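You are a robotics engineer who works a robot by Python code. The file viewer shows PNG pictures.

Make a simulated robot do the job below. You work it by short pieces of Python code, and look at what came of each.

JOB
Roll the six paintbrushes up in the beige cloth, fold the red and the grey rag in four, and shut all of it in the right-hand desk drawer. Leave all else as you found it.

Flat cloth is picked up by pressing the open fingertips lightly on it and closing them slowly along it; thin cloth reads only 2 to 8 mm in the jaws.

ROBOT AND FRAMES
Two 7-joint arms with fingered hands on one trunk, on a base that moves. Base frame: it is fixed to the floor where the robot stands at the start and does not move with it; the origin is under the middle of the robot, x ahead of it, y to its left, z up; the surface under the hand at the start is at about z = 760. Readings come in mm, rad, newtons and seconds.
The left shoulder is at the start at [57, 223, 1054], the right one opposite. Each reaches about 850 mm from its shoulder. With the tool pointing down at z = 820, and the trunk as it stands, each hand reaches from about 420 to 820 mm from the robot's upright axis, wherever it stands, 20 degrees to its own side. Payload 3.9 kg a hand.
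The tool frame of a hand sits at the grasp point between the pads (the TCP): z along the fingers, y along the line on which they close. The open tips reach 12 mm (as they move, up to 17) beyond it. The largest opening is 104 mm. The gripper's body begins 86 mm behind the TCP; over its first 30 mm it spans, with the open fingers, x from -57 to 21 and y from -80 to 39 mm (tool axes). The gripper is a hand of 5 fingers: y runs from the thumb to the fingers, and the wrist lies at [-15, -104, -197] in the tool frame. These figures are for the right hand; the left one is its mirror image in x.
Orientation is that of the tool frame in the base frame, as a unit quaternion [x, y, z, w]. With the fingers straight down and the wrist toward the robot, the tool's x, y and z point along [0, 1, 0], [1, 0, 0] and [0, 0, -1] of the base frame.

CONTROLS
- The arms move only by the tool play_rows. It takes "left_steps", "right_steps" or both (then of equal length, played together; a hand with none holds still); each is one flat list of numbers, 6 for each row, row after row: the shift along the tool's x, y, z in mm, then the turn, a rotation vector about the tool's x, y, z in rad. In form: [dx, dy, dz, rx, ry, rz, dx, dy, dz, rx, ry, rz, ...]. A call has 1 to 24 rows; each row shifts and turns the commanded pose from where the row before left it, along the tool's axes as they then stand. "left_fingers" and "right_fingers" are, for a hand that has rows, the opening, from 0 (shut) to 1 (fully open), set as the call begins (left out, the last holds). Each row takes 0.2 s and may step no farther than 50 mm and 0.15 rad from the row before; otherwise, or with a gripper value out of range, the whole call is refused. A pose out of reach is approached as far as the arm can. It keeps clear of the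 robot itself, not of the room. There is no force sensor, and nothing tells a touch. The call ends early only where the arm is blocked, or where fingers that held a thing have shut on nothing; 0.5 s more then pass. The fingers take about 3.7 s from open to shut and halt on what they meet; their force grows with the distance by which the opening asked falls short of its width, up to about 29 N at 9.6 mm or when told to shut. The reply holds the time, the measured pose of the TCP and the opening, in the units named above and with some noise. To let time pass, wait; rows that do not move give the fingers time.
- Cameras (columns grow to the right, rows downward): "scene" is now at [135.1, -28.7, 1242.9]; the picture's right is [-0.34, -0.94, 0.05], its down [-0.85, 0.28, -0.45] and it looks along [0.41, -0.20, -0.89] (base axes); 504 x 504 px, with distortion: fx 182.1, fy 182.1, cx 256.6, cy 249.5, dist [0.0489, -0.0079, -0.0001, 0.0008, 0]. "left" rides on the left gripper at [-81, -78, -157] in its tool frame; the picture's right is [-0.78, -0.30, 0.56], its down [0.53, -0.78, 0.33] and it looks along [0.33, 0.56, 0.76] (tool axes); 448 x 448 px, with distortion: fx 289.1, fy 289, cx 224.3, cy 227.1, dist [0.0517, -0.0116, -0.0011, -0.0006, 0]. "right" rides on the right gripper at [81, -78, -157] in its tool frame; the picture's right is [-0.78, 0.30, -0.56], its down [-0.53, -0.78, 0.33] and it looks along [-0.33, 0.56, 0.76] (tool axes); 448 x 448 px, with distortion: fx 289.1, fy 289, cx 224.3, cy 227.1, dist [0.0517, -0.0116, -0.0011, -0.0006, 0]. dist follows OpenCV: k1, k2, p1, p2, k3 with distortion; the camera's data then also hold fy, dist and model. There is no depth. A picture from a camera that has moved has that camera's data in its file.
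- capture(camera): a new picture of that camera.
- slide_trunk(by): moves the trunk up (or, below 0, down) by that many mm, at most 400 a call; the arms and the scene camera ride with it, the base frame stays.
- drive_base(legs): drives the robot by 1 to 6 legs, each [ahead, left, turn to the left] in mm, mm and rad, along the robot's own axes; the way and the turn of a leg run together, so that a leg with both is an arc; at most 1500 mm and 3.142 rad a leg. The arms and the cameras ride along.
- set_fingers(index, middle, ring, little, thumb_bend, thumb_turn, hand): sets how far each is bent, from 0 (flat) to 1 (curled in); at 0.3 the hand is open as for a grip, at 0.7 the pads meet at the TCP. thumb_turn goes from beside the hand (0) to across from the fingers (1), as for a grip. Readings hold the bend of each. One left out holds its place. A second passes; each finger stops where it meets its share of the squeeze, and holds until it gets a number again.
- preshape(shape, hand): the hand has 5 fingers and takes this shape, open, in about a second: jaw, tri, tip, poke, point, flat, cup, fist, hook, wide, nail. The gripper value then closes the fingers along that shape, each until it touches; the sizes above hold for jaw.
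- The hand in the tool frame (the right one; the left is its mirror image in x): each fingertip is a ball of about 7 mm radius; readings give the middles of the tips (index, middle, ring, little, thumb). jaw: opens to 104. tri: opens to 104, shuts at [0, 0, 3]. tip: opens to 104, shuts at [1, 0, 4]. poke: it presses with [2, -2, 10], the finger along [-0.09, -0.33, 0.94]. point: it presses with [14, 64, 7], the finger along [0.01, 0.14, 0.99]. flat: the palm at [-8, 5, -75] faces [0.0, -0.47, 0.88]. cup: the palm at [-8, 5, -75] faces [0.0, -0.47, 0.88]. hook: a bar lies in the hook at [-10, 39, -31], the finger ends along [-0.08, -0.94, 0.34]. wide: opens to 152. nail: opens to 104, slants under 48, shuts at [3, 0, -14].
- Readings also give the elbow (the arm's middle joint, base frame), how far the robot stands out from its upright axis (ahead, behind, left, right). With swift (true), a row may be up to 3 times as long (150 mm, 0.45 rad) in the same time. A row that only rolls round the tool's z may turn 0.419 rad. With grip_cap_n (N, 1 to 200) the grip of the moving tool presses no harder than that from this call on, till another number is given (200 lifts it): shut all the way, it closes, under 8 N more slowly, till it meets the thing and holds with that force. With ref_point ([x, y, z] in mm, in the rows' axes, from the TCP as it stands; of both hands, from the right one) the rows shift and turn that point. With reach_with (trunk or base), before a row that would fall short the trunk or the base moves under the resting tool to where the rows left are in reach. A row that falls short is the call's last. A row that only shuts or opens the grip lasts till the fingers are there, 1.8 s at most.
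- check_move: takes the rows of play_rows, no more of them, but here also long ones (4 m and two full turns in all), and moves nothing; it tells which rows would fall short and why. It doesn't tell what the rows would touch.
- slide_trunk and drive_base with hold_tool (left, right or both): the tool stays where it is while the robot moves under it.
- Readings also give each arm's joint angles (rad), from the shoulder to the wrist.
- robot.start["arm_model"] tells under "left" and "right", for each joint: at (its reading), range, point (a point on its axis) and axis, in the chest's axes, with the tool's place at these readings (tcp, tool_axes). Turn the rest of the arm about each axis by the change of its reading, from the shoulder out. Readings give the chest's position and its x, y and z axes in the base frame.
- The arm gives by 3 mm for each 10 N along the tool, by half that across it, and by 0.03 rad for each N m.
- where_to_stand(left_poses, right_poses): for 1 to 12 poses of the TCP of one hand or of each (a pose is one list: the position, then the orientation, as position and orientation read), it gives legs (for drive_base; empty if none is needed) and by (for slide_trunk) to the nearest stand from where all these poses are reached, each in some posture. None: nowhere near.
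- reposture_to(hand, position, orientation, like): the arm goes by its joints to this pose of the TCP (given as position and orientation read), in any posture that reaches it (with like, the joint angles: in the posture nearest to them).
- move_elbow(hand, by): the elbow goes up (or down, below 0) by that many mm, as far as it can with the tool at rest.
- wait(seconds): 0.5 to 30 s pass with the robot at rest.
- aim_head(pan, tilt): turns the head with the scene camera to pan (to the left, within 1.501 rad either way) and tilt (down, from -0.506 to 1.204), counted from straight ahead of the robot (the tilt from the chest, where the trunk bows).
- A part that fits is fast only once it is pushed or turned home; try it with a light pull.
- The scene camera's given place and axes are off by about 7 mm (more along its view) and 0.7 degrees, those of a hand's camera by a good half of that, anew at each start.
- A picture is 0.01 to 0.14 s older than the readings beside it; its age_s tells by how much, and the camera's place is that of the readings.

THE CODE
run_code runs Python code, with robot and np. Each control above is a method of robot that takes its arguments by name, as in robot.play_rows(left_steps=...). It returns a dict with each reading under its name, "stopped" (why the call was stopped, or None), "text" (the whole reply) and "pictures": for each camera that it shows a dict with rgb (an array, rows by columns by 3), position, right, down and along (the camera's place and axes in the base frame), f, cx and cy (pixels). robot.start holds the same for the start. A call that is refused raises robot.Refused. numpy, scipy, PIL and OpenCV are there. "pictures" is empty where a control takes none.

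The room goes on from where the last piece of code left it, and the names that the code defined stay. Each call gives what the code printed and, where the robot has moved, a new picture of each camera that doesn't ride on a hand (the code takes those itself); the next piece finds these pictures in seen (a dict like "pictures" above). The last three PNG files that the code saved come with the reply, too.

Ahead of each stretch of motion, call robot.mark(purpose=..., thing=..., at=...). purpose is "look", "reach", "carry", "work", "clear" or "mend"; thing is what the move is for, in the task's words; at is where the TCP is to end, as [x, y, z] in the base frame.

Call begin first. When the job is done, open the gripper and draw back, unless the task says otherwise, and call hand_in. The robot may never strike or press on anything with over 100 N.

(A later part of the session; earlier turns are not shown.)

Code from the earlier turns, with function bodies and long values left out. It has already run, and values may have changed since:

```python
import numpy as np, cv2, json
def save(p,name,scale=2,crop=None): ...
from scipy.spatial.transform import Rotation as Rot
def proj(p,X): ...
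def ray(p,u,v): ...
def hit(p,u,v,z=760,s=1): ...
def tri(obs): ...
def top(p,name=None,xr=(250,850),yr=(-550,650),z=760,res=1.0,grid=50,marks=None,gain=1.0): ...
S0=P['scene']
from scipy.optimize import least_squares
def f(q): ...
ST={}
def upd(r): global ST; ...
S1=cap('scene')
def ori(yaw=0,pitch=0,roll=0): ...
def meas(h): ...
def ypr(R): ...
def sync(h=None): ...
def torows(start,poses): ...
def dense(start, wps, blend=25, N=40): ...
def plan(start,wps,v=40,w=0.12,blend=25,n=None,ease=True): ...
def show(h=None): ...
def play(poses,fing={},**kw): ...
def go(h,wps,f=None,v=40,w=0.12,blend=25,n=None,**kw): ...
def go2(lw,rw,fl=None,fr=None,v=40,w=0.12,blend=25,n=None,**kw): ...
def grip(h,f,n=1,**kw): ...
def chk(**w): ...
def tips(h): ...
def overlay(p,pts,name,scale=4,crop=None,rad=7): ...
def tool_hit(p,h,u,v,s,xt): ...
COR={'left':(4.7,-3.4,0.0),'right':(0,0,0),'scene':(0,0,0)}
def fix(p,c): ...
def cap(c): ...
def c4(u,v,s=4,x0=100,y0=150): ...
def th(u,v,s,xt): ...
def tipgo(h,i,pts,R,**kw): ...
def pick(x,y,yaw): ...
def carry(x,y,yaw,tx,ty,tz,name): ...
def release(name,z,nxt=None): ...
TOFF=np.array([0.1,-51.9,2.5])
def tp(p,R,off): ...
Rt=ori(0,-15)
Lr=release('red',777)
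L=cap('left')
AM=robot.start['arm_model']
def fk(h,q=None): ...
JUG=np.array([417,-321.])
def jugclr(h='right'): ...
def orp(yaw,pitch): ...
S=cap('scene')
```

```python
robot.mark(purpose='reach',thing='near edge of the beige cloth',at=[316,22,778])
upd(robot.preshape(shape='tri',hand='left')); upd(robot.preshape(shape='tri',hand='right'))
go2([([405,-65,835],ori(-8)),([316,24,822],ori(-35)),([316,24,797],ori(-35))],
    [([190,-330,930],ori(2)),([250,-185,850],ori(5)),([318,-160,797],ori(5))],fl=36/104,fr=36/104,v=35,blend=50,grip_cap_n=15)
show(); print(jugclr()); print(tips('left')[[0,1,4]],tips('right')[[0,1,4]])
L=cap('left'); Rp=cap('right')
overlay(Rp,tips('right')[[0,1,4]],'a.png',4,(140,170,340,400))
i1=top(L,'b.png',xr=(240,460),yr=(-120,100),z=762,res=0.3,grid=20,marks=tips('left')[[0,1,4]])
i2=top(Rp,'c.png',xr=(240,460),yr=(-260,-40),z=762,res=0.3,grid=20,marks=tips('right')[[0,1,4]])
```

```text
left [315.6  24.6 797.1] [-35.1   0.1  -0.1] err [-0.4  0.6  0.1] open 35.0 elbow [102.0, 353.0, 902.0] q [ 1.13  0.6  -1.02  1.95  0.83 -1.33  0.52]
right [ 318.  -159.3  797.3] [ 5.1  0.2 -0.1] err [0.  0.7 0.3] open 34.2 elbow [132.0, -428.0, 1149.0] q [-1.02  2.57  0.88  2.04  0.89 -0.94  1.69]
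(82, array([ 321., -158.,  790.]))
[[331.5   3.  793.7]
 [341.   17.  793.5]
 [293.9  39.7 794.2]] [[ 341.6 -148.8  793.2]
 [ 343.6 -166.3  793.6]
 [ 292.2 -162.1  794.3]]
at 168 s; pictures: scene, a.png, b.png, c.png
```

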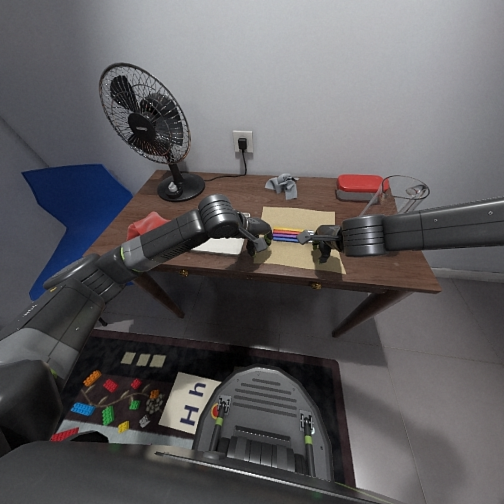

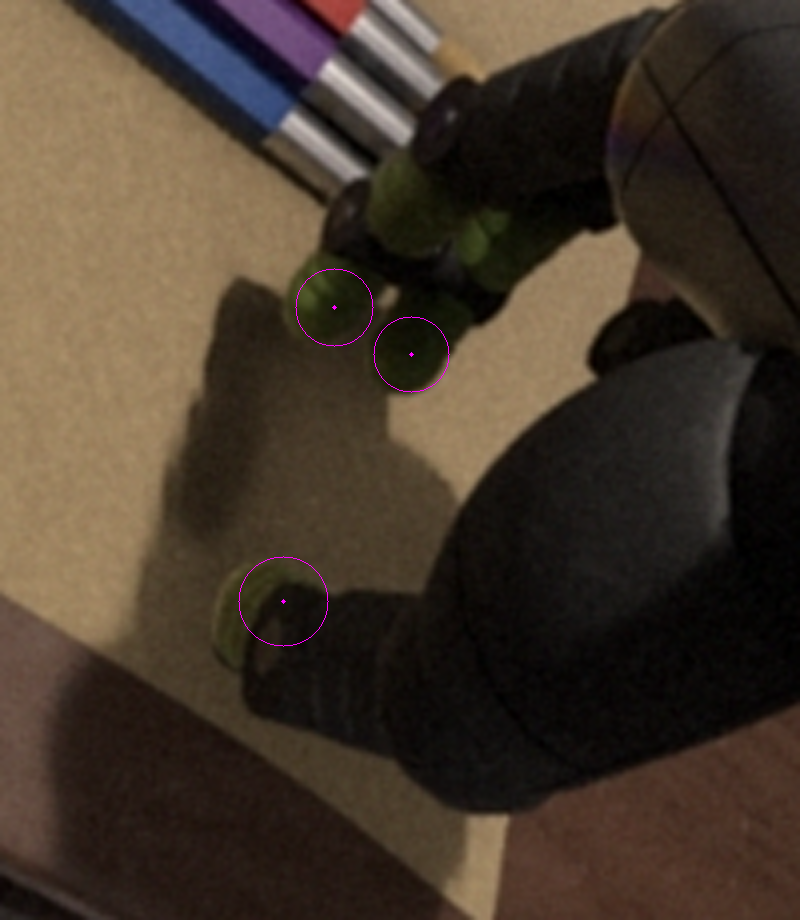

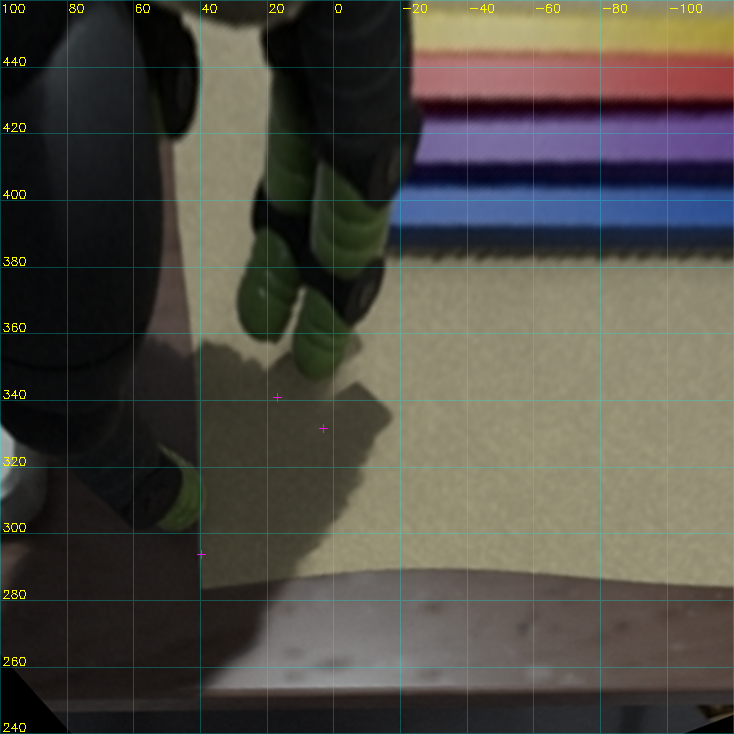

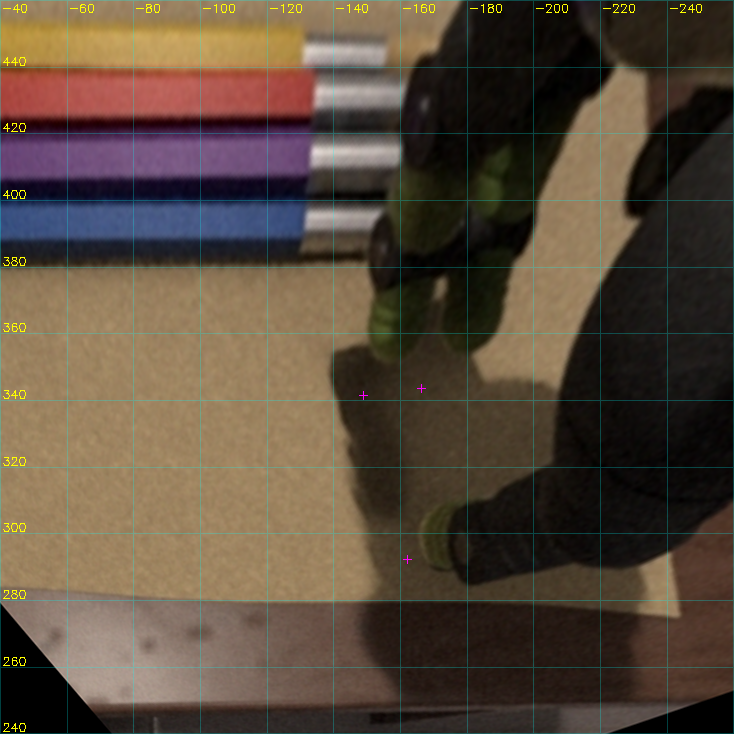

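```python
COR['right']=(1.8,-3.2,3.0)
go2([([314,14,783],ori(-35)),([314,14,777],ori(-35))],[([317,-165,783],ori(5)),([317,-165,777],ori(5))],v=[8,3],blend=2)
show(); print(jugclr())
```

```text
left [314.4  13.9 777.2] [-35.1   0.1  -0.1] err [ 0.4 -0.1  0.2] open 35.0 elbow [101.0, 346.0, 892.0] q [ 1.09  0.57 -1.05  1.93  0.78 -1.3   0.53]
right [ 316.  -164.3  777. ] [ 5.1  0.2 -0.1] err [-1.   0.7  0. ] open 34.2 elbow [135.0, -430.0, 1136.0] q [-1.07  2.56  0.86  2.04  0.82 -0.93  1.72]
(79, array([ 319., -163.,  770.]))
at 170 s; pictures: scene
```

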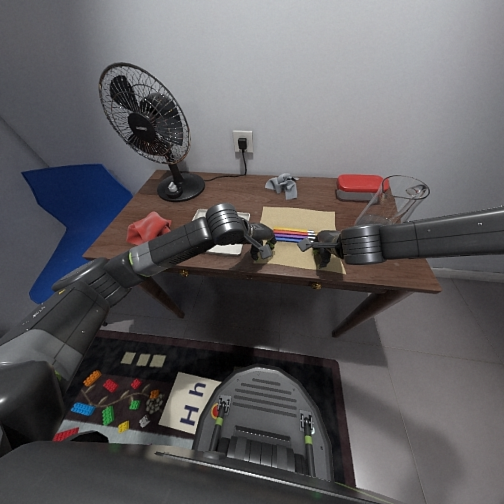

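```python
go2([([314,14,774.5],ori(-35))],[([317,-165,774.5],ori(5))],v=3)
show(); print(ST['left_fingertips'],ST['right_fingertips'])
L=cap('left'); Rp=cap('right'); save(L,'a.png',4,(130,180,330,400)); save(Rp,'b.png',4,(130,180,330,400))
```

```text
left [314.1  14.6 774.7] [-35.1   0.1  -0.1] err [0.1 0.6 0.2] open 35.0 elbow [99.0, 346.0, 891.0] q [ 1.09  0.57 -1.05  1.93  0.78 -1.3   0.53]
right [ 315.8 -164.   774.3] [ 5.1  0.2 -0.1] err [-1.2  1.  -0.2] open 34.2 elbow [136.0, -429.0, 1134.0] q [-1.07  2.56  0.86  2.04  0.81 -0.93  1.73]
[[-8.5, 25.4, 3.4], [8.4, 25.1, 3.6], [25.1, -6.5, -55.1], [35.7, -8.3, -60.8], [-0.1, -26.4, 2.9]] [[8.4, 24.5, 4.0], [-9.2, 24.9, 3.6], [-25.5, -7.1, -55.5], [-36.5, -7.5, -62.0], [-0.5, -25.9, 3.1]]
at 171 s; pictures: scene, a.png, b.png
```

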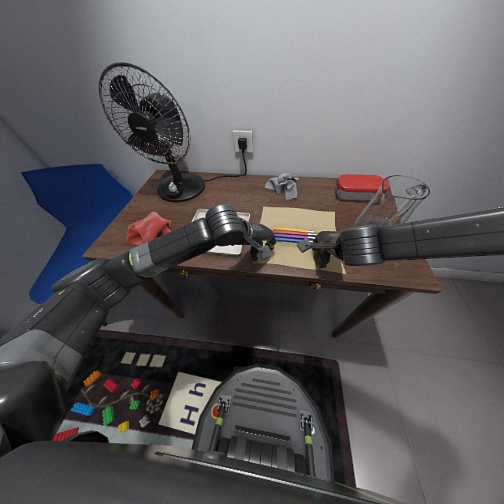

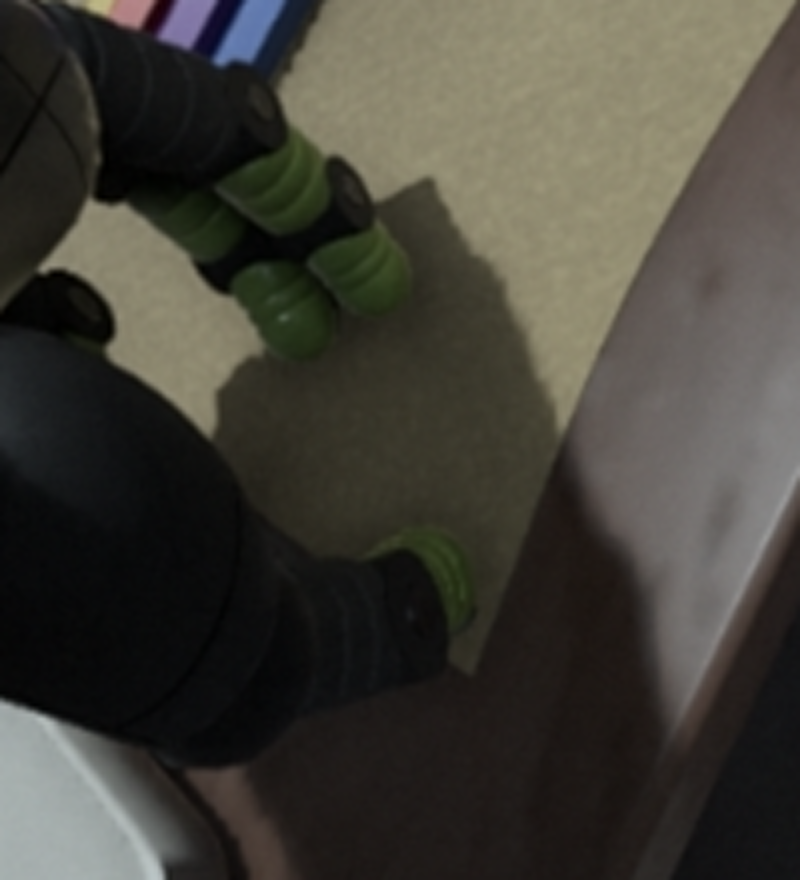

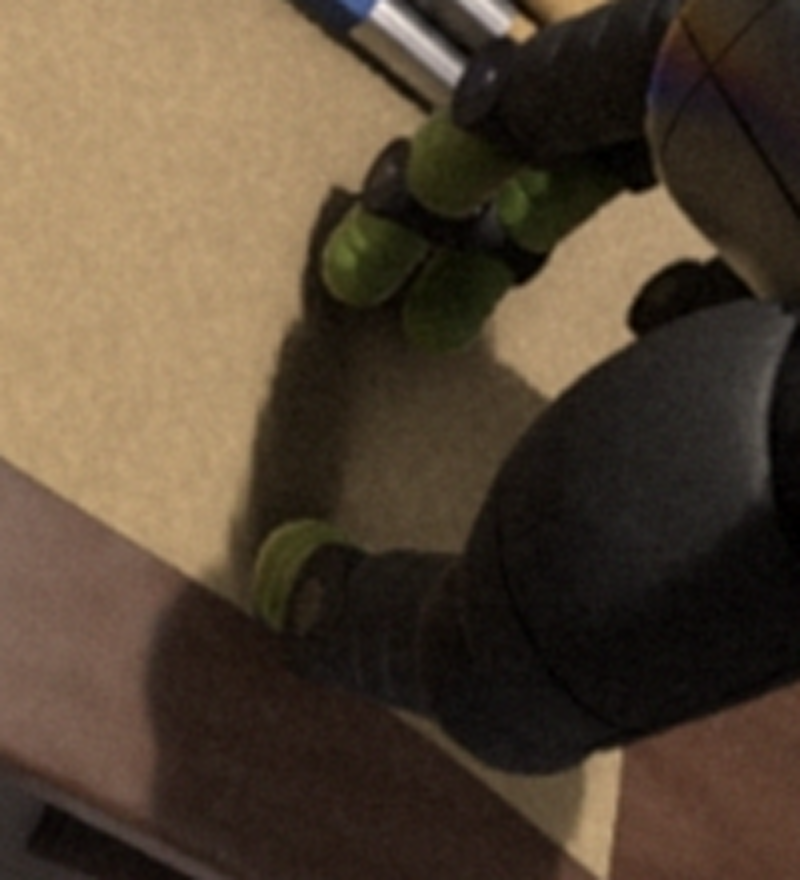

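```python
for z in (772,770,768):
    go2([([314,14,z],ori(-35))],[([317.5,-165,z],ori(5))],v=3)
    e=[ST[h+'_position'][2]-z for h in('left','right')]; print(z,e)
    if min(e)>0.7: break
show(); print(ST['left_fingertips'],ST['right_fingertips'])
L=cap('left'); Rp=cap('right'); save(L,'a.png',4,(130,180,330,400)); save(Rp,'b.png',4,(130,180,330,400))
```

```text
772 [0.39999999999997726, -0.10000000000002274]
770 [2.0, 1.2999999999999545]
left [315.1  14.4 772. ] [-35.1   0.1  -0.1] err [1.1 0.4 2. ] open 37.4 elbow [99.0, 346.0, 889.0] q [ 1.08  0.57 -1.05  1.92  0.77 -1.29  0.53]
right [ 316.5 -164.   771.3] [ 5.1  0.2 -0.1] err [-1.   1.   1.3] open 37.8 elbow [137.0, -429.0, 1132.0] q [-1.08  2.56  0.86  2.03  0.8  -0.93  1.73]
[[-8.3, 25.1, 5.2], [8.4, 25.1, 3.6], [25.1, -6.5, -55.1], [35.7, -8.3, -60.8], [-0.1, -26.4, 2.9]] [[8.4, 24.5, 4.0], [-9.2, 24.9, 3.6], [-25.5, -7.1, -55.5], [-36.5, -7.5, -62.0], [-0.5, -26.1, 2.3]]
at 172 s; pictures: scene, a.png, b.png
```

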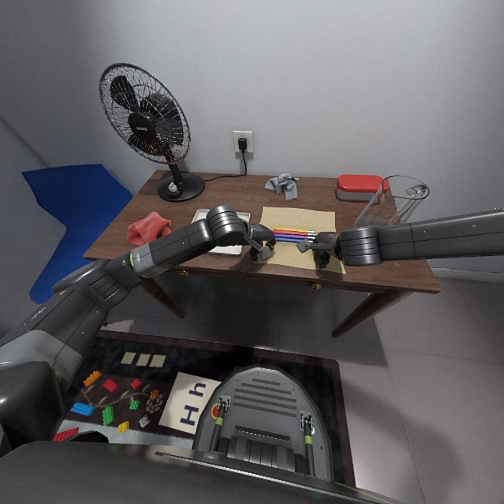

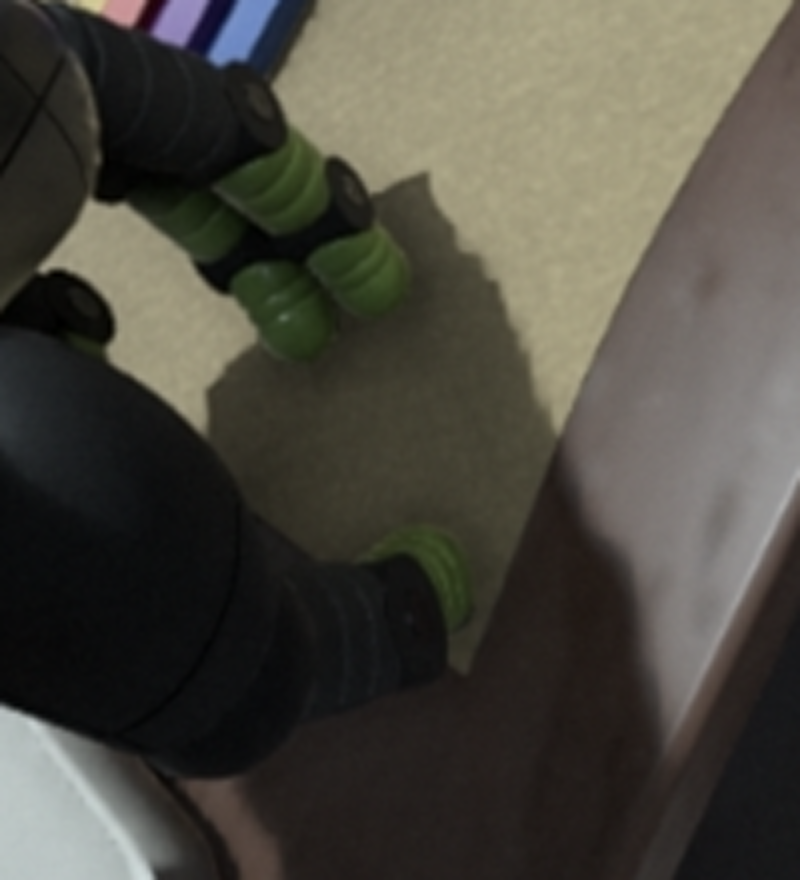

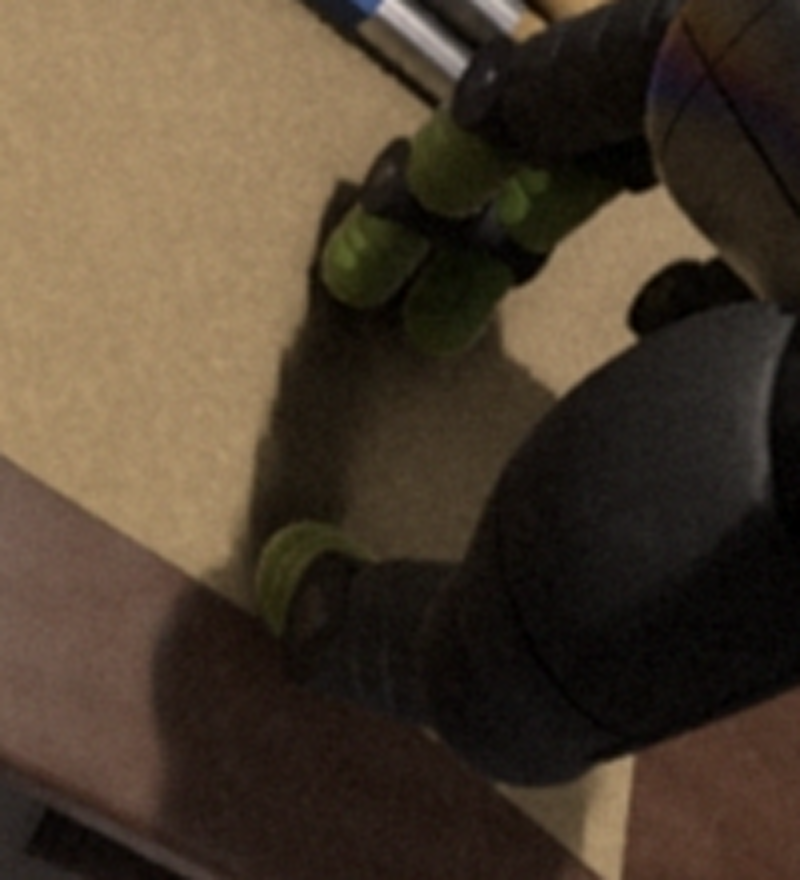

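```python
robot.mark(purpose='work',thing='near edge of the beige cloth',at=[297,11,770])
go2([([297,11,770.5],ori(-35))],[([303,-159,770],ori(5))],fl=0,fr=0,n=7,grip_cap_n=15)
grip(['left','right'],0,n=1)
show(); print(ST['left_fingertips'],ST['right_fingertips'])
L=cap('left'); Rp=cap('right'); save(L,'a.png',2); save(Rp,'b.png',2)
```

```text
left [297.8  11.2 773.6] [-35.1  -0.1  -0.3] err [0.8 0.2 3.1] open 0.0 elbow [95.0, 348.0, 886.0] q [ 1.07  0.58 -1.06  1.98  0.75 -1.32  0.57]
right [ 303.1 -156.7  772.4] [ 5.2  0.  -0.2] err [0.1 2.3 2.4] open 0.0 elbow [138.0, -426.0, 1132.0] q [-1.08  2.57  0.87  2.08  0.78 -0.97  1.77]
[[-9.8, 1.4, 4.4], [7.1, 1.1, 5.0], [25.0, -7.2, -62.1], [36.1, -7.2, -67.7], [-1.0, -8.8, 4.2]] [[8.9, -2.6, 1.4], [-11.0, 0.0, 4.6], [-24.9, -7.2, -62.4], [-36.3, -6.6, -67.5], [-1.4, -6.3, 3.0]]
at 175 s; pictures: scene, a.png, b.png
```

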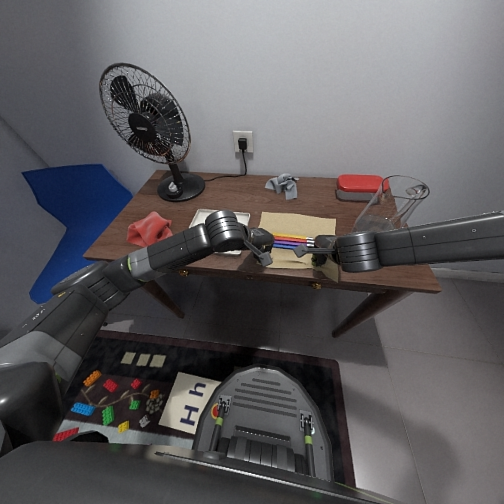

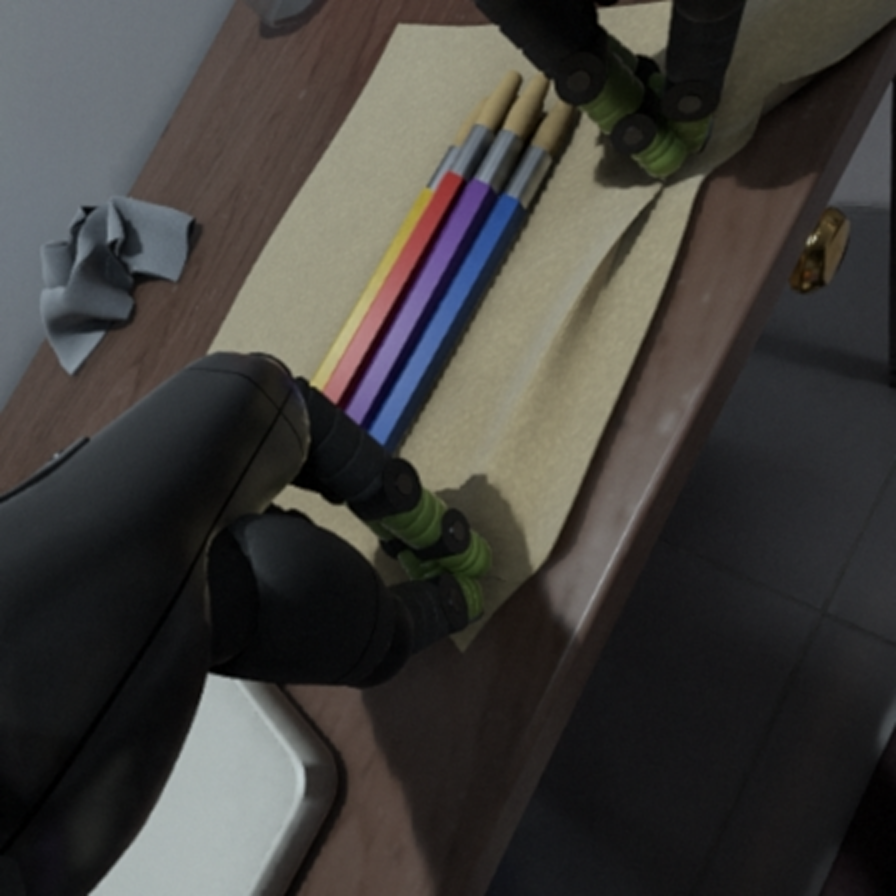

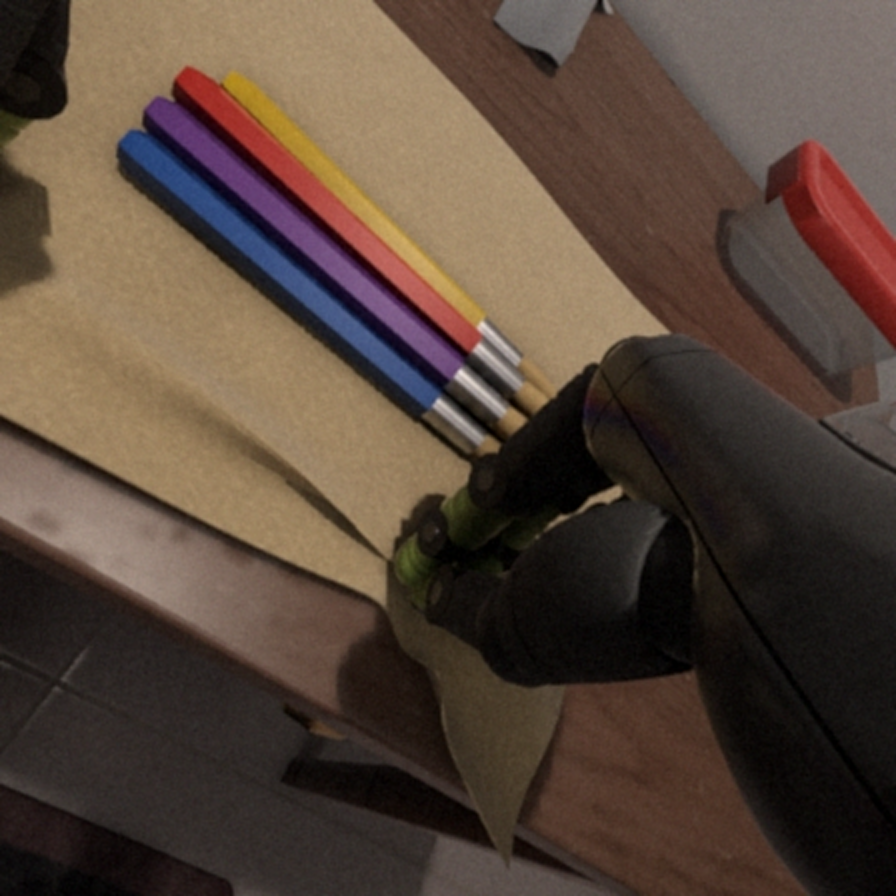

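```python
try:
    go2([([299,11,790],ori(-35))],[([305,-159,790],ori(5))],v=6)
except Exception as e: print(e)
show(); print(ST['left_fingertips'],ST['right_fingertips'])
L=cap('left'); Rp=cap('right'); save(L,'a.png',2); save(Rp,'b.png',2); save(L,'c.png',6,(270,10,400,140))
```

```text
left [299.6  11.4 790.9] [-35.1   0.1  -0.1] err [0.6 0.4 0.9] open 0.0 elbow [101.0, 347.0, 893.0] q [ 1.1   0.57 -1.04  2.    0.78 -1.36  0.57]
right [ 304.  -157.5  790.2] [ 5.1  0.2 -0.1] err [-1.   1.5  0.2] open 0.0 elbow [133.0, -430.0, 1142.0] q [-1.04  2.56  0.89  2.09  0.84 -0.98  1.73]
[[-7.5, -2.2, 3.3], [7.1, 1.1, 5.0], [25.1, -4.4, -64.9], [36.5, -5.3, -69.5], [-1.0, -8.8, 4.2]] [[9.4, -2.0, 2.7], [-10.2, 1.0, 5.8], [-24.5, -4.0, -65.4], [-36.6, -5.5, -70.3], [-0.4, -2.5, 1.8]]
at 177 s; pictures: scene, a.png, b.png, c.png
```

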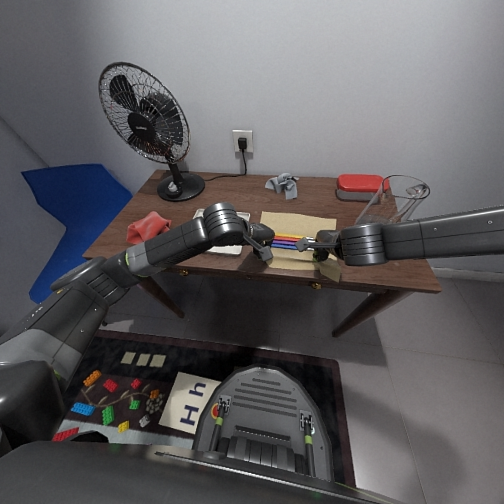

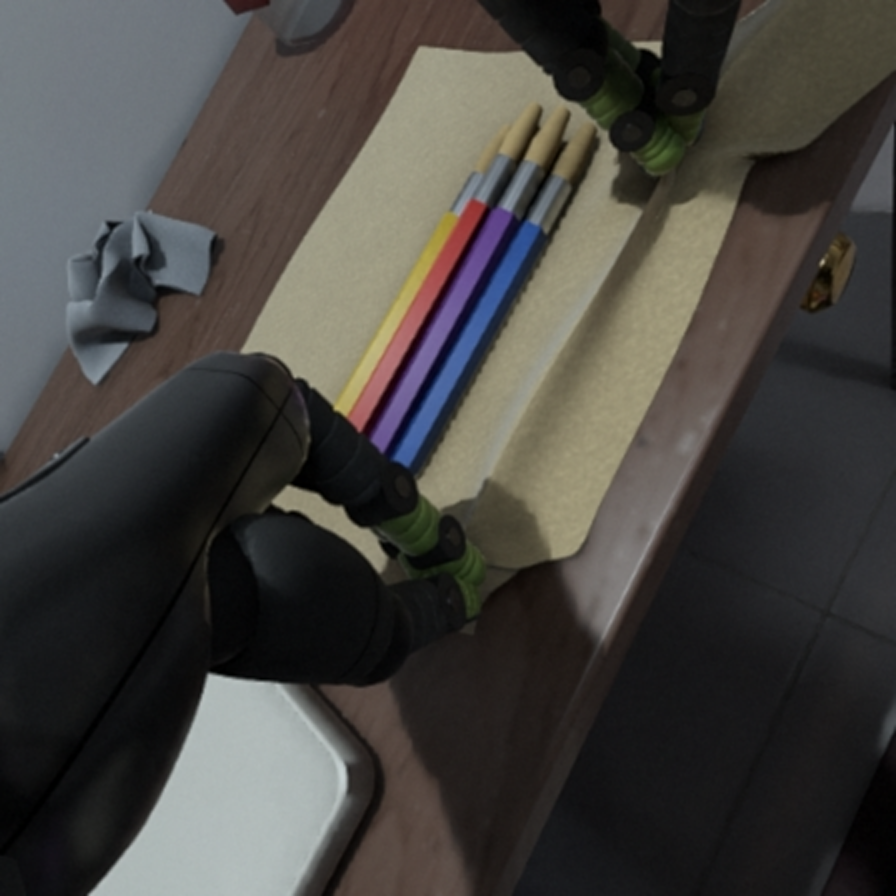

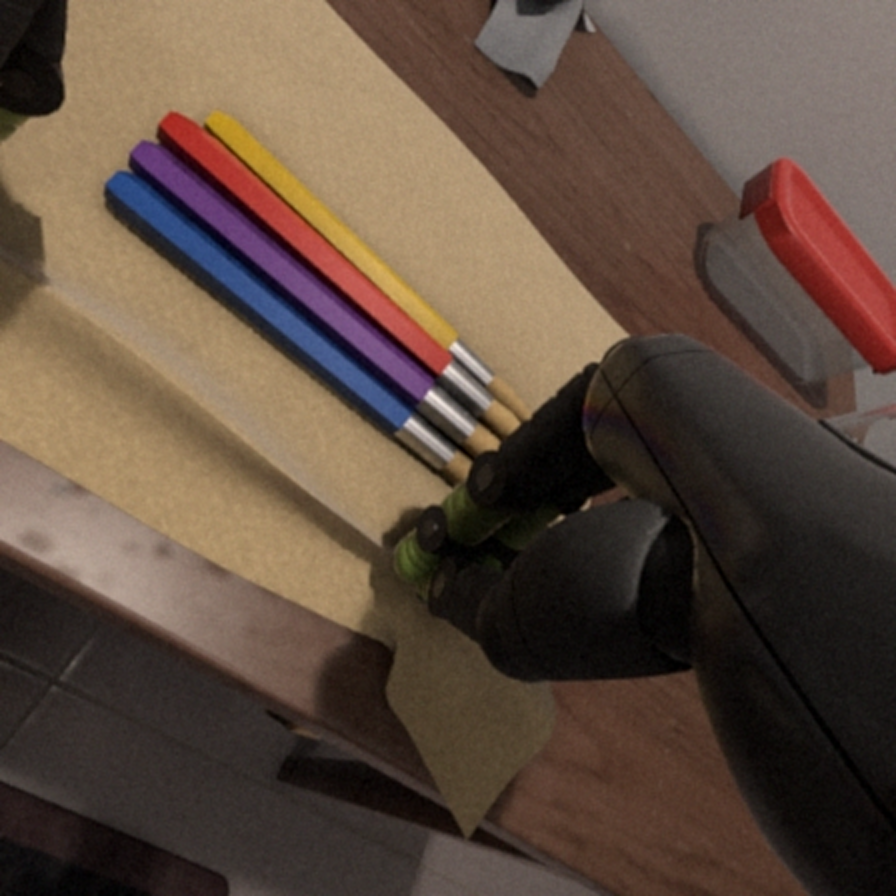

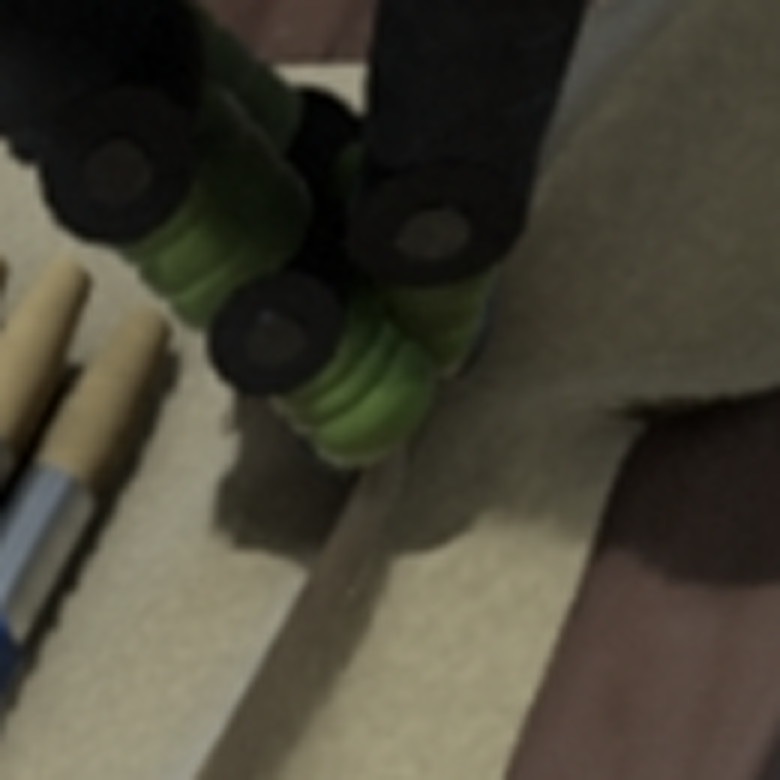

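```python
try:
    go2([([310,11,812],ori(-35))],[([316,-159,812],ori(5))],v=8)
except Exception as e: print(e)
show()
L=cap('left'); Rp=cap('right'); save(L,'a.png',2); save(Rp,'b.png',2); S=cap('scene'); save(S,'c.png',7,(230,190,370,300))
```

```text
left [311.1  11.3 812.5] [-35.1   0.1  -0.1] err [1.1 0.3 0.5] open 0.0 elbow [112.0, 342.0, 904.0] q [ 1.15  0.56 -1.01  1.96  0.83 -1.39  0.55]
right [ 314.8 -157.7  812.1] [ 5.2  0.2 -0.1] err [-1.2  1.3  0.1] open 0.0 elbow [128.0, -431.0, 1157.0] q [-0.99  2.56  0.9   2.07  0.93 -0.96  1.66]
at 179 s; pictures: scene, a.png, b.png, c.png
```

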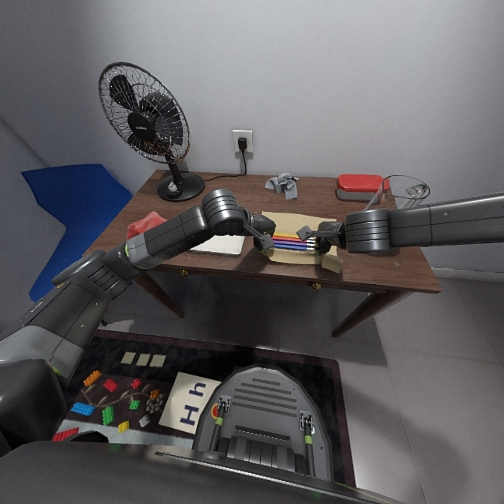

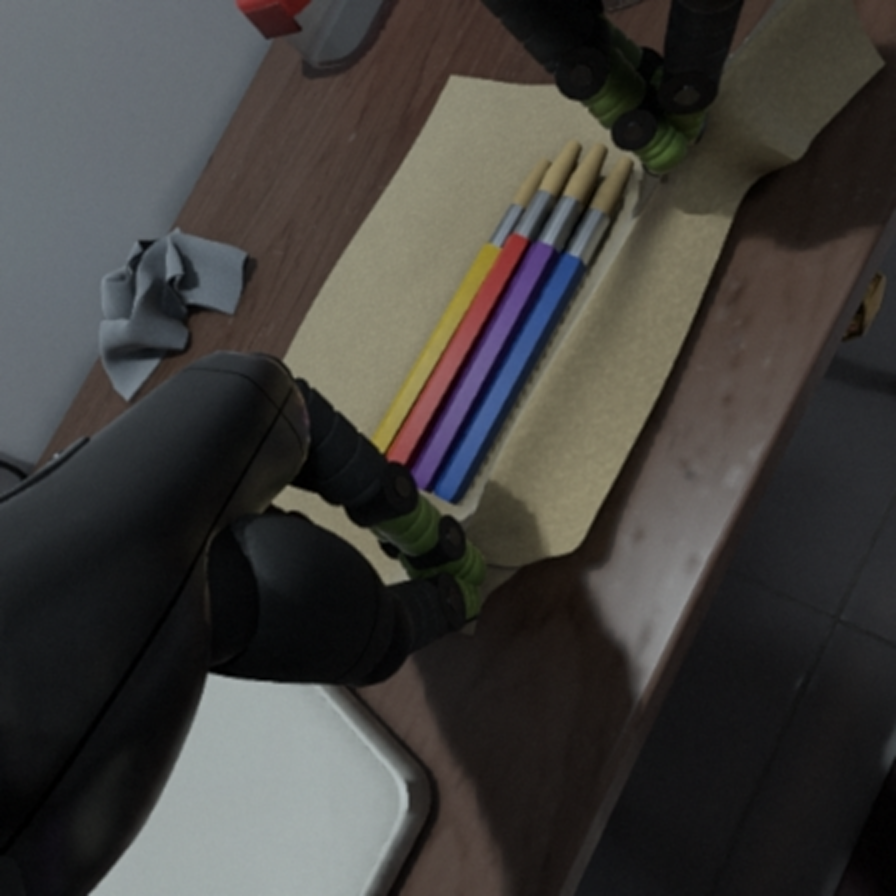

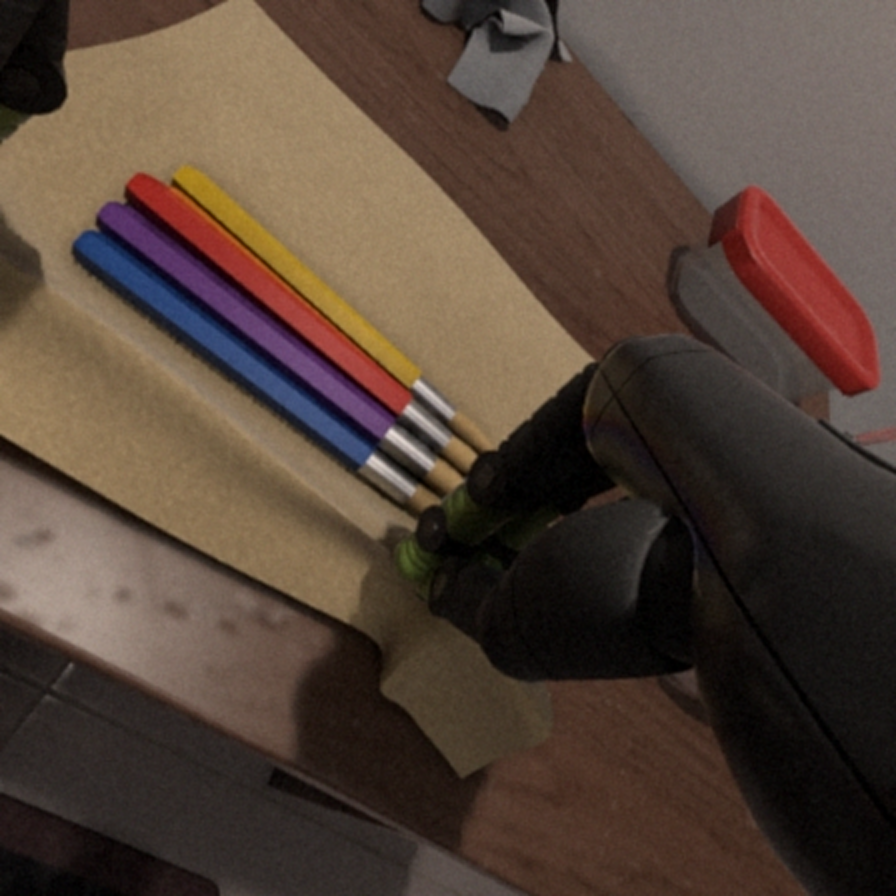

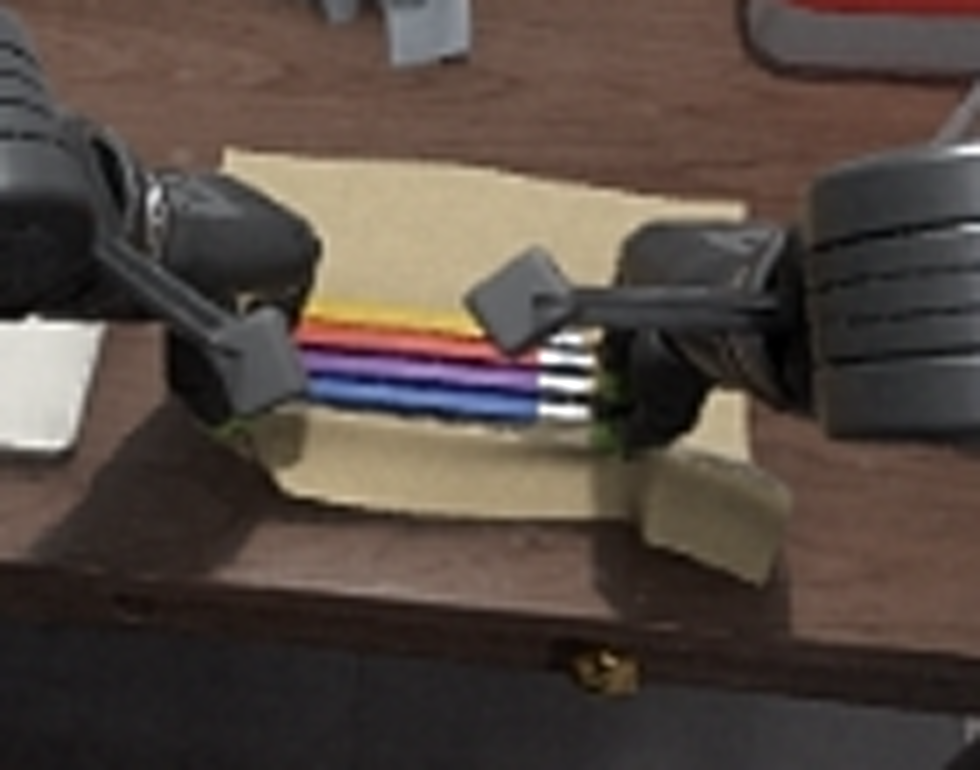

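```python
print('heap',tri([(L,447,497,2),(Rp,80,248,2)]),tri([(L,575,256,2),(Rp,372,452,2)]))
top(Rp,'a.png',xr=(260,560),yr=(-260,80),z=768,res=0.4,grid=20)
for pt in (45,55):
    chk(left=[([355,11,822],orp(-35,15)),([398,11,802],orp(-35,pt))],right=[([358,-159,822],orp(5,15)),([400,-159,802],orp(5,pt))])
```

```text
heap (array([346.54402311,  -9.63229259, 783.61198129]), [0.4665550006922951, 0.466555000692403]) (array([ 353.33825322, -124.19310895,  778.31518322]), [2.9863176786186587, 2.986317678618678])
right hand would fall short: row 2 (row 2: joint 1, 2 at its end (1 is at the shoulder); short by 48.0 mm and 0.541 rad; another posture of the arm reaches the last pose; with reach_with the robot looks for a place from which the rows are in reach)
left fingertips at the last pose, as now bent (base frame): [[393.0, 7.0, 804.0], [399.0, 16.0, 795.0], [453.0, 34.0, 841.0], [460.0, 45.0, 841.0], [390.0, 15.0, 805.0]]
right fingertips at the last pose, as now bent (base frame): [[395.0, -149.0, 802.0], [397.0, -169.0, 797.0], [444.0, -183.0, 850.0], [447.0, -195.0, 853.0], [396.0, -158.0, 803.0]]
left hand would fall short: row 2 (row 2: the arm is stretched; short by 8.0 mm and 0.122 rad; the last pose is in reach with the trunk moved by -100.0 mm; with reach_with the robot looks for a place from which the rows are in reach)
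right hand would fall short: row 2 (row 2: joint 1, 2 at its end (1 is at the shoulder); short by 48.0 mm and 0.698 rad; the last pose is in reach with the trunk moved by -150.0 mm; with reach_with the robot looks for a place from which the rows are in reach)
left fingertips at the last pose, as now bent (base frame): [[393.0, 7.0, 805.0], [398.0, 16.0, 795.0], [458.0, 34.0, 831.0], [465.0, 45.0, 829.0], [391.0, 15.0, 807.0]]
right fingertips at the last pose, as now bent (base frame): [[395.0, -149.0, 802.0], [396.0, -169.0, 797.0], [452.0, -183.0, 841.0], [455.0, -195.0, 843.0], [396.0, -158.0, 803.0]]
at 179 s; pictures: scene, a.png
```

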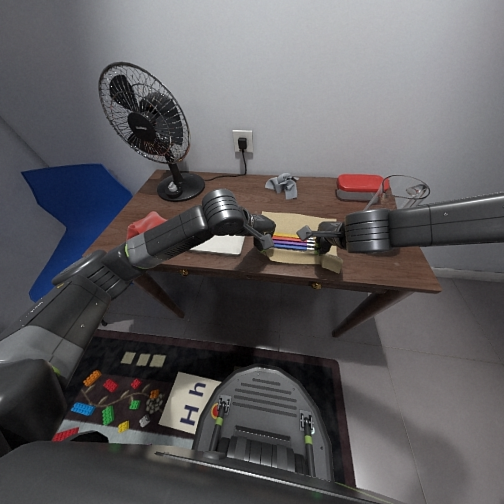

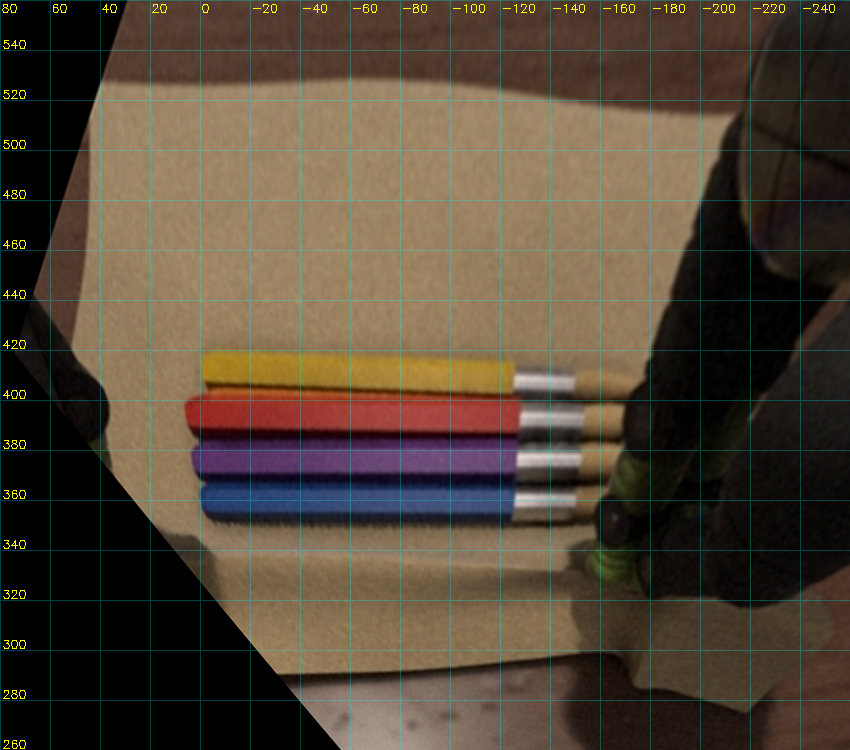

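```python
def fkT(h,q):
    m=AM[h]; d=np.array(q)-np.array(m['at'])
    pts=np.array(m['point']+[m['tcp']],float); ax=np.array(m['axis'],float); ax/=np.linalg.norm(ax,axis=1)[:,None]; T=np.array(m['tool_axes'],float)
    for i in range(7):
        R=Rot.from_rotvec(ax[i]*d[i]).as_matrix()
        pts[i+1:]=pts[i]+(pts[i+1:]-pts[i])@R.T; ax[i+1:]=ax[i+1:]@R.T; T=T@R.T
    C=np.array(ST['chest axes']); c=np.array(ST['chest position'])
    return c+pts@C,(T@C).T
def clr(P_):
    seg=np.concatenate([np.linspace(P_[i],P_[i+1],12) for i in (3,4,5)])
    dr=np.maximum(np.linalg.norm(seg[:,:2]-JUG,axis=1)-60,0); dz=np.maximum(seg[:,2]-978,0)
    return round(np.hypot(dr,dz).min()-45)
def ik(h,p,R,ez=None,q0=None,shift=(0,0,0)):
    rg=np.array(AM[h]['range']); q0=np.clip(ST[h+'_joint angles'] if q0 is None else q0,rg[:,0]+.02,rg[:,1]-.02); M=R.as_matrix(); sh=np.array(shift,float)
    def f(q):
        P_,T=fkT(h,q); P_=P_+sh
        r=list(P_[7]-p)+list(300*Rot.from_matrix(T@M.T).as_rotvec())+list(0.5*(q-q0))
        if ez: r.append(0.1*(P_[3][2]-ez))
        return r
    o=least_squares(f,q0,bounds=(rg[:,0]+.01,rg[:,1]-.01)); P_,T=fkT(h,o.x)
    return o.x,np.linalg.norm(o.fun[:6]),P_+sh
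for p,R in [([316,-159,812],ori(5)),([358,-159,822],orp(5,15)),([390,-159,802],orp(5,30)),([395,-159,802],orp(5,45))]:
    q=None
    for ez in (1150,1100,1050,1000,950):
        q,e,P_=ik('right',np.array(p),R,ez,q); print(p,ez,np.round(q,2),round(e,1),np.round(P_[3]),clr(P_))
```

```text
[316, -159, 812] 1150 [-1.    2.52  0.94  2.09  0.93 -0.99  1.64] 0.0 [ 130. -438. 1150.] 116
[316, -159, 812] 1100 [-1.14  2.45  1.11  2.09  0.91 -1.1   1.54] 0.0 [ 129. -455. 1112.] 116
[316, -159, 812] 1050 [-1.14  2.45  1.11  2.09  0.91 -1.1   1.54] 0.1 [ 129. -455. 1112.] 116
[316, -159, 812] 1000 [-1.14  2.45  1.11  2.09  0.91 -1.1   1.54] 0.2 [ 129. -456. 1112.] 116
[316, -159, 812] 950 [-1.14  2.45  1.11  2.09  0.91 -1.1   1.54] 0.4 [ 129. -456. 1112.] 116
[358, -159, 822] 1150 [-1.13  2.56  1.16  1.71  1.42 -1.07  1.1 ] 0.8 [ 147. -426. 1121.] 61
[358, -159, 822] 1100 [-1.14  2.56  1.17  1.71  1.41 -1.07  1.1 ] 0.0 [ 147. -426. 1118.] 61
[358, -159, 822] 1050 [-1.14  2.55  1.17  1.71  1.41 -1.07  1.1 ] 0.1 [ 147. -426. 1118.] 61
[358, -159, 822] 1000 [-1.14  2.55  1.17  1.71  1.41 -1.07  1.1 ] 0.2 [ 147. -427. 1118.] 61
[358, -159, 822] 950 [-1.14  2.55  1.17  1.71  1.41 -1.07  1.1 ] 0.3 [ 147. -427. 1118.] 61
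[390, -159, 802] 1150 [-1.14  2.56  1.11  1.51  1.74 -1.07  0.81] 48.9 [ 148. -427. 1117.] 10
[390, -159, 802] 1100 [-1.14  2.56  1.11  1.51  1.74 -1.07  0.81] 48.9 [ 148. -427. 1117.] 10
[390, -159, 802] 1050 [-1.14  2.56  1.11  1.51  1.74 -1.07  0.81] 48.9 [ 148. -427. 1117.] 10
[390, -159, 802] 1000 [-1.14  2.56  1.11  1.51  1.74 -1.07  0.81] 48.9 [ 148. -427. 1117.] 10
[390, -159, 802] 950 [-1.14  2.56  1.11  1.51  1.74 -1.07  0.8 ] 49.0 [ 148. -427. 1117.] 10
[395, -159, 802] 1150 [-1.14  2.56  1.09  1.41  1.97 -1.19  0.66] 86.9 [ 148. -427. 1117.] -13
[395, -159, 802] 1100 [-1.14  2.56  1.09  1.41  1.97 -1.19  0.66] 86.9 [ 148. -427. 1117.] -13
[395, -159, 802] 1050 [-1.14  2.56  1.09  1.41  1.97 -1.19  0.66] 86.9 [ 148. -427. 1117.] -13
[395, -159, 802] 1000 [-1.14  2.56  1.09  1.41  1.97 -1.19  0.66] 86.9 [ 148. -427. 1117.] -13
[395, -159, 802] 950 [-1.14  2.56  1.09  1.41  1.97 -1.19  0.66] 86.9 [ 148. -427. 1117.] -13
at 179 s; pictures: none, as the robot has not moved
```

```python
for pt in (0,6,12):
    q,e,P_=ik('right',np.array([398,-159,800]),orp(5,pt)); print(pt,np.round(q,2),round(e,1),np.round(P_[3]),clr(P_))
for sh in [(60,0,0),(0,0,-100),(60,0,-60),(80,60,0)]:
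  for pt in (20,35):
    q,e,P_=ik('right',np.array([398,-159,800]),orp(5,pt),shift=sh); print(sh,pt,np.round(q,2),round(e,1),np.round(P_[3]),clr(P_))
chk(left=[([355,11,822],orp(-35,15)),([398,11,802],orp(-35,40))],right=[([358,-159,822],orp(5,5)),([398,-159,800],orp(5,3))])
```

```text
0 [-1.14  2.56  1.05  1.77  1.02 -0.9   1.38] 5.3 [ 147. -427. 1116.] 59
6 [-1.14  2.56  1.07  1.71  1.2  -0.91  1.23] 11.4 [ 148. -427. 1117.] 47
12 [-1.14  2.56  1.09  1.65  1.37 -0.93  1.09] 19.7 [ 148. -427. 1117.] 36
(60, 0, 0) 20 [-1.14  2.56  1.11  1.72  1.48 -1.05  1.09] 4.0 [ 208. -427. 1117.] 36
(60, 0, 0) 35 [-1.14  2.56  1.11  1.58  1.79 -1.14  0.85] 31.7 [ 208. -427. 1117.] 10
(0, 0, -100) 20 [-1.14  2.56  1.39  1.5   1.58 -1.28  0.85] 20.5 [ 147. -425. 1022.] 28
(0, 0, -100) 35 [-1.14  2.56  1.36  1.39  1.8  -1.38  0.72] 53.8 [ 147. -425. 1022.] 0
(60, 0, -60) 20 [-1.04  2.56  1.17  1.71  1.6  -1.15  1.03] 0.0 [ 200. -426. 1085.] 36
(60, 0, -60) 35 [-1.14  2.56  1.28  1.54  1.8  -1.33  0.84] 21.4 [ 207. -426. 1060.] 14
(80, 60, 0) 20 [-1.05  2.41  1.    1.82  1.5  -0.99  1.02] 0.0 [ 196. -406. 1130.] 40
(80, 60, 0) 35 [-1.14  2.5   1.08  1.56  1.81 -1.18  0.75] 0.0 [ 218. -382. 1114.] 29
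right hand would fall short: row 2 (row 2: joint 1, 2 at its end (1 is at the shoulder); short by 20.0 mm and 0.017 rad; another posture of the arm reaches the last pose; with reach_with the robot looks for a place from which the rows are in reach)
left fingertips at the last pose, as now bent (base frame): [[393.0, 7.0, 804.0], [400.0, 16.0, 795.0], [449.0, 34.0, 845.0], [456.0, 45.0, 846.0], [390.0, 15.0, 805.0]]
right fingertips at the last pose, as now bent (base frame): [[394.0, -149.0, 797.0], [399.0, -169.0, 795.0], [399.0, -183.0, 866.0], [399.0, -195.0, 870.0], [394.0, -158.0, 798.0]]
at 179 s; pictures: scene
```

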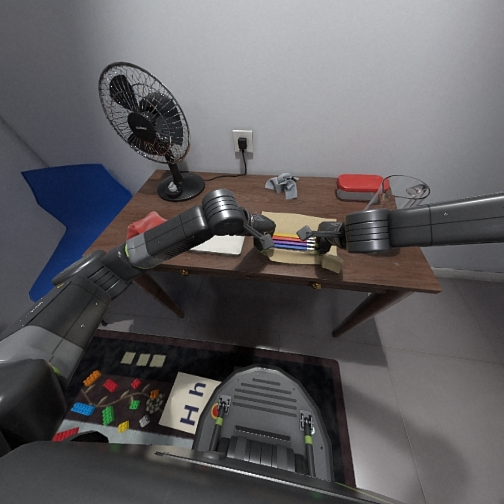

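```python
robot.mark(purpose='work',thing='flap of the beige cloth over the brushes',at=[398,11,802])
r=upd(robot.drive_base(legs=[[75,0,0]],hold_tool='both')); print(ST['robot x, y, heading'])
show(); sync(); print(jugclr())
chk(left=[([355,11,822],orp(-35,15)),([400,11,802],orp(-35,42))],right=[([358,-159,822],orp(5,8)),([400,-159,802],orp(5,15))])
```

```text
[-113.6, -41.1, 0.002]
left [312.   11.8 812.2] [-35.1   0.1  -0.1] err [2.  0.8 0.2] open 0.0 elbow [169.0, 359.0, 896.0] q [ 1.09  0.62 -1.04  2.23  0.77 -1.49  0.72]
right [ 315.9 -157.3  812. ] [ 5.1  0.2 -0.1] err [-0.1  1.7  0. ] open 0.0 elbow [195.0, -441.0, 1160.0] q [-0.97  2.52  0.89  2.33  0.83 -1.11  1.86]
(85, array([ 319., -156.,  805.]))
every row is in reach
left fingertips at the last pose, as now bent (base frame): [[393.0, 6.0, 803.0], [400.0, 15.0, 794.0], [451.0, 33.0, 843.0], [459.0, 44.0, 843.0], [391.0, 15.0, 804.0]]
right fingertips at the last pose, as now bent (base frame): [[396.0, -150.0, 800.0], [400.0, -170.0, 797.0], [415.0, -184.0, 866.0], [416.0, -196.0, 870.0], [396.0, -159.0, 801.0]]
at 181 s; pictures: scene
```

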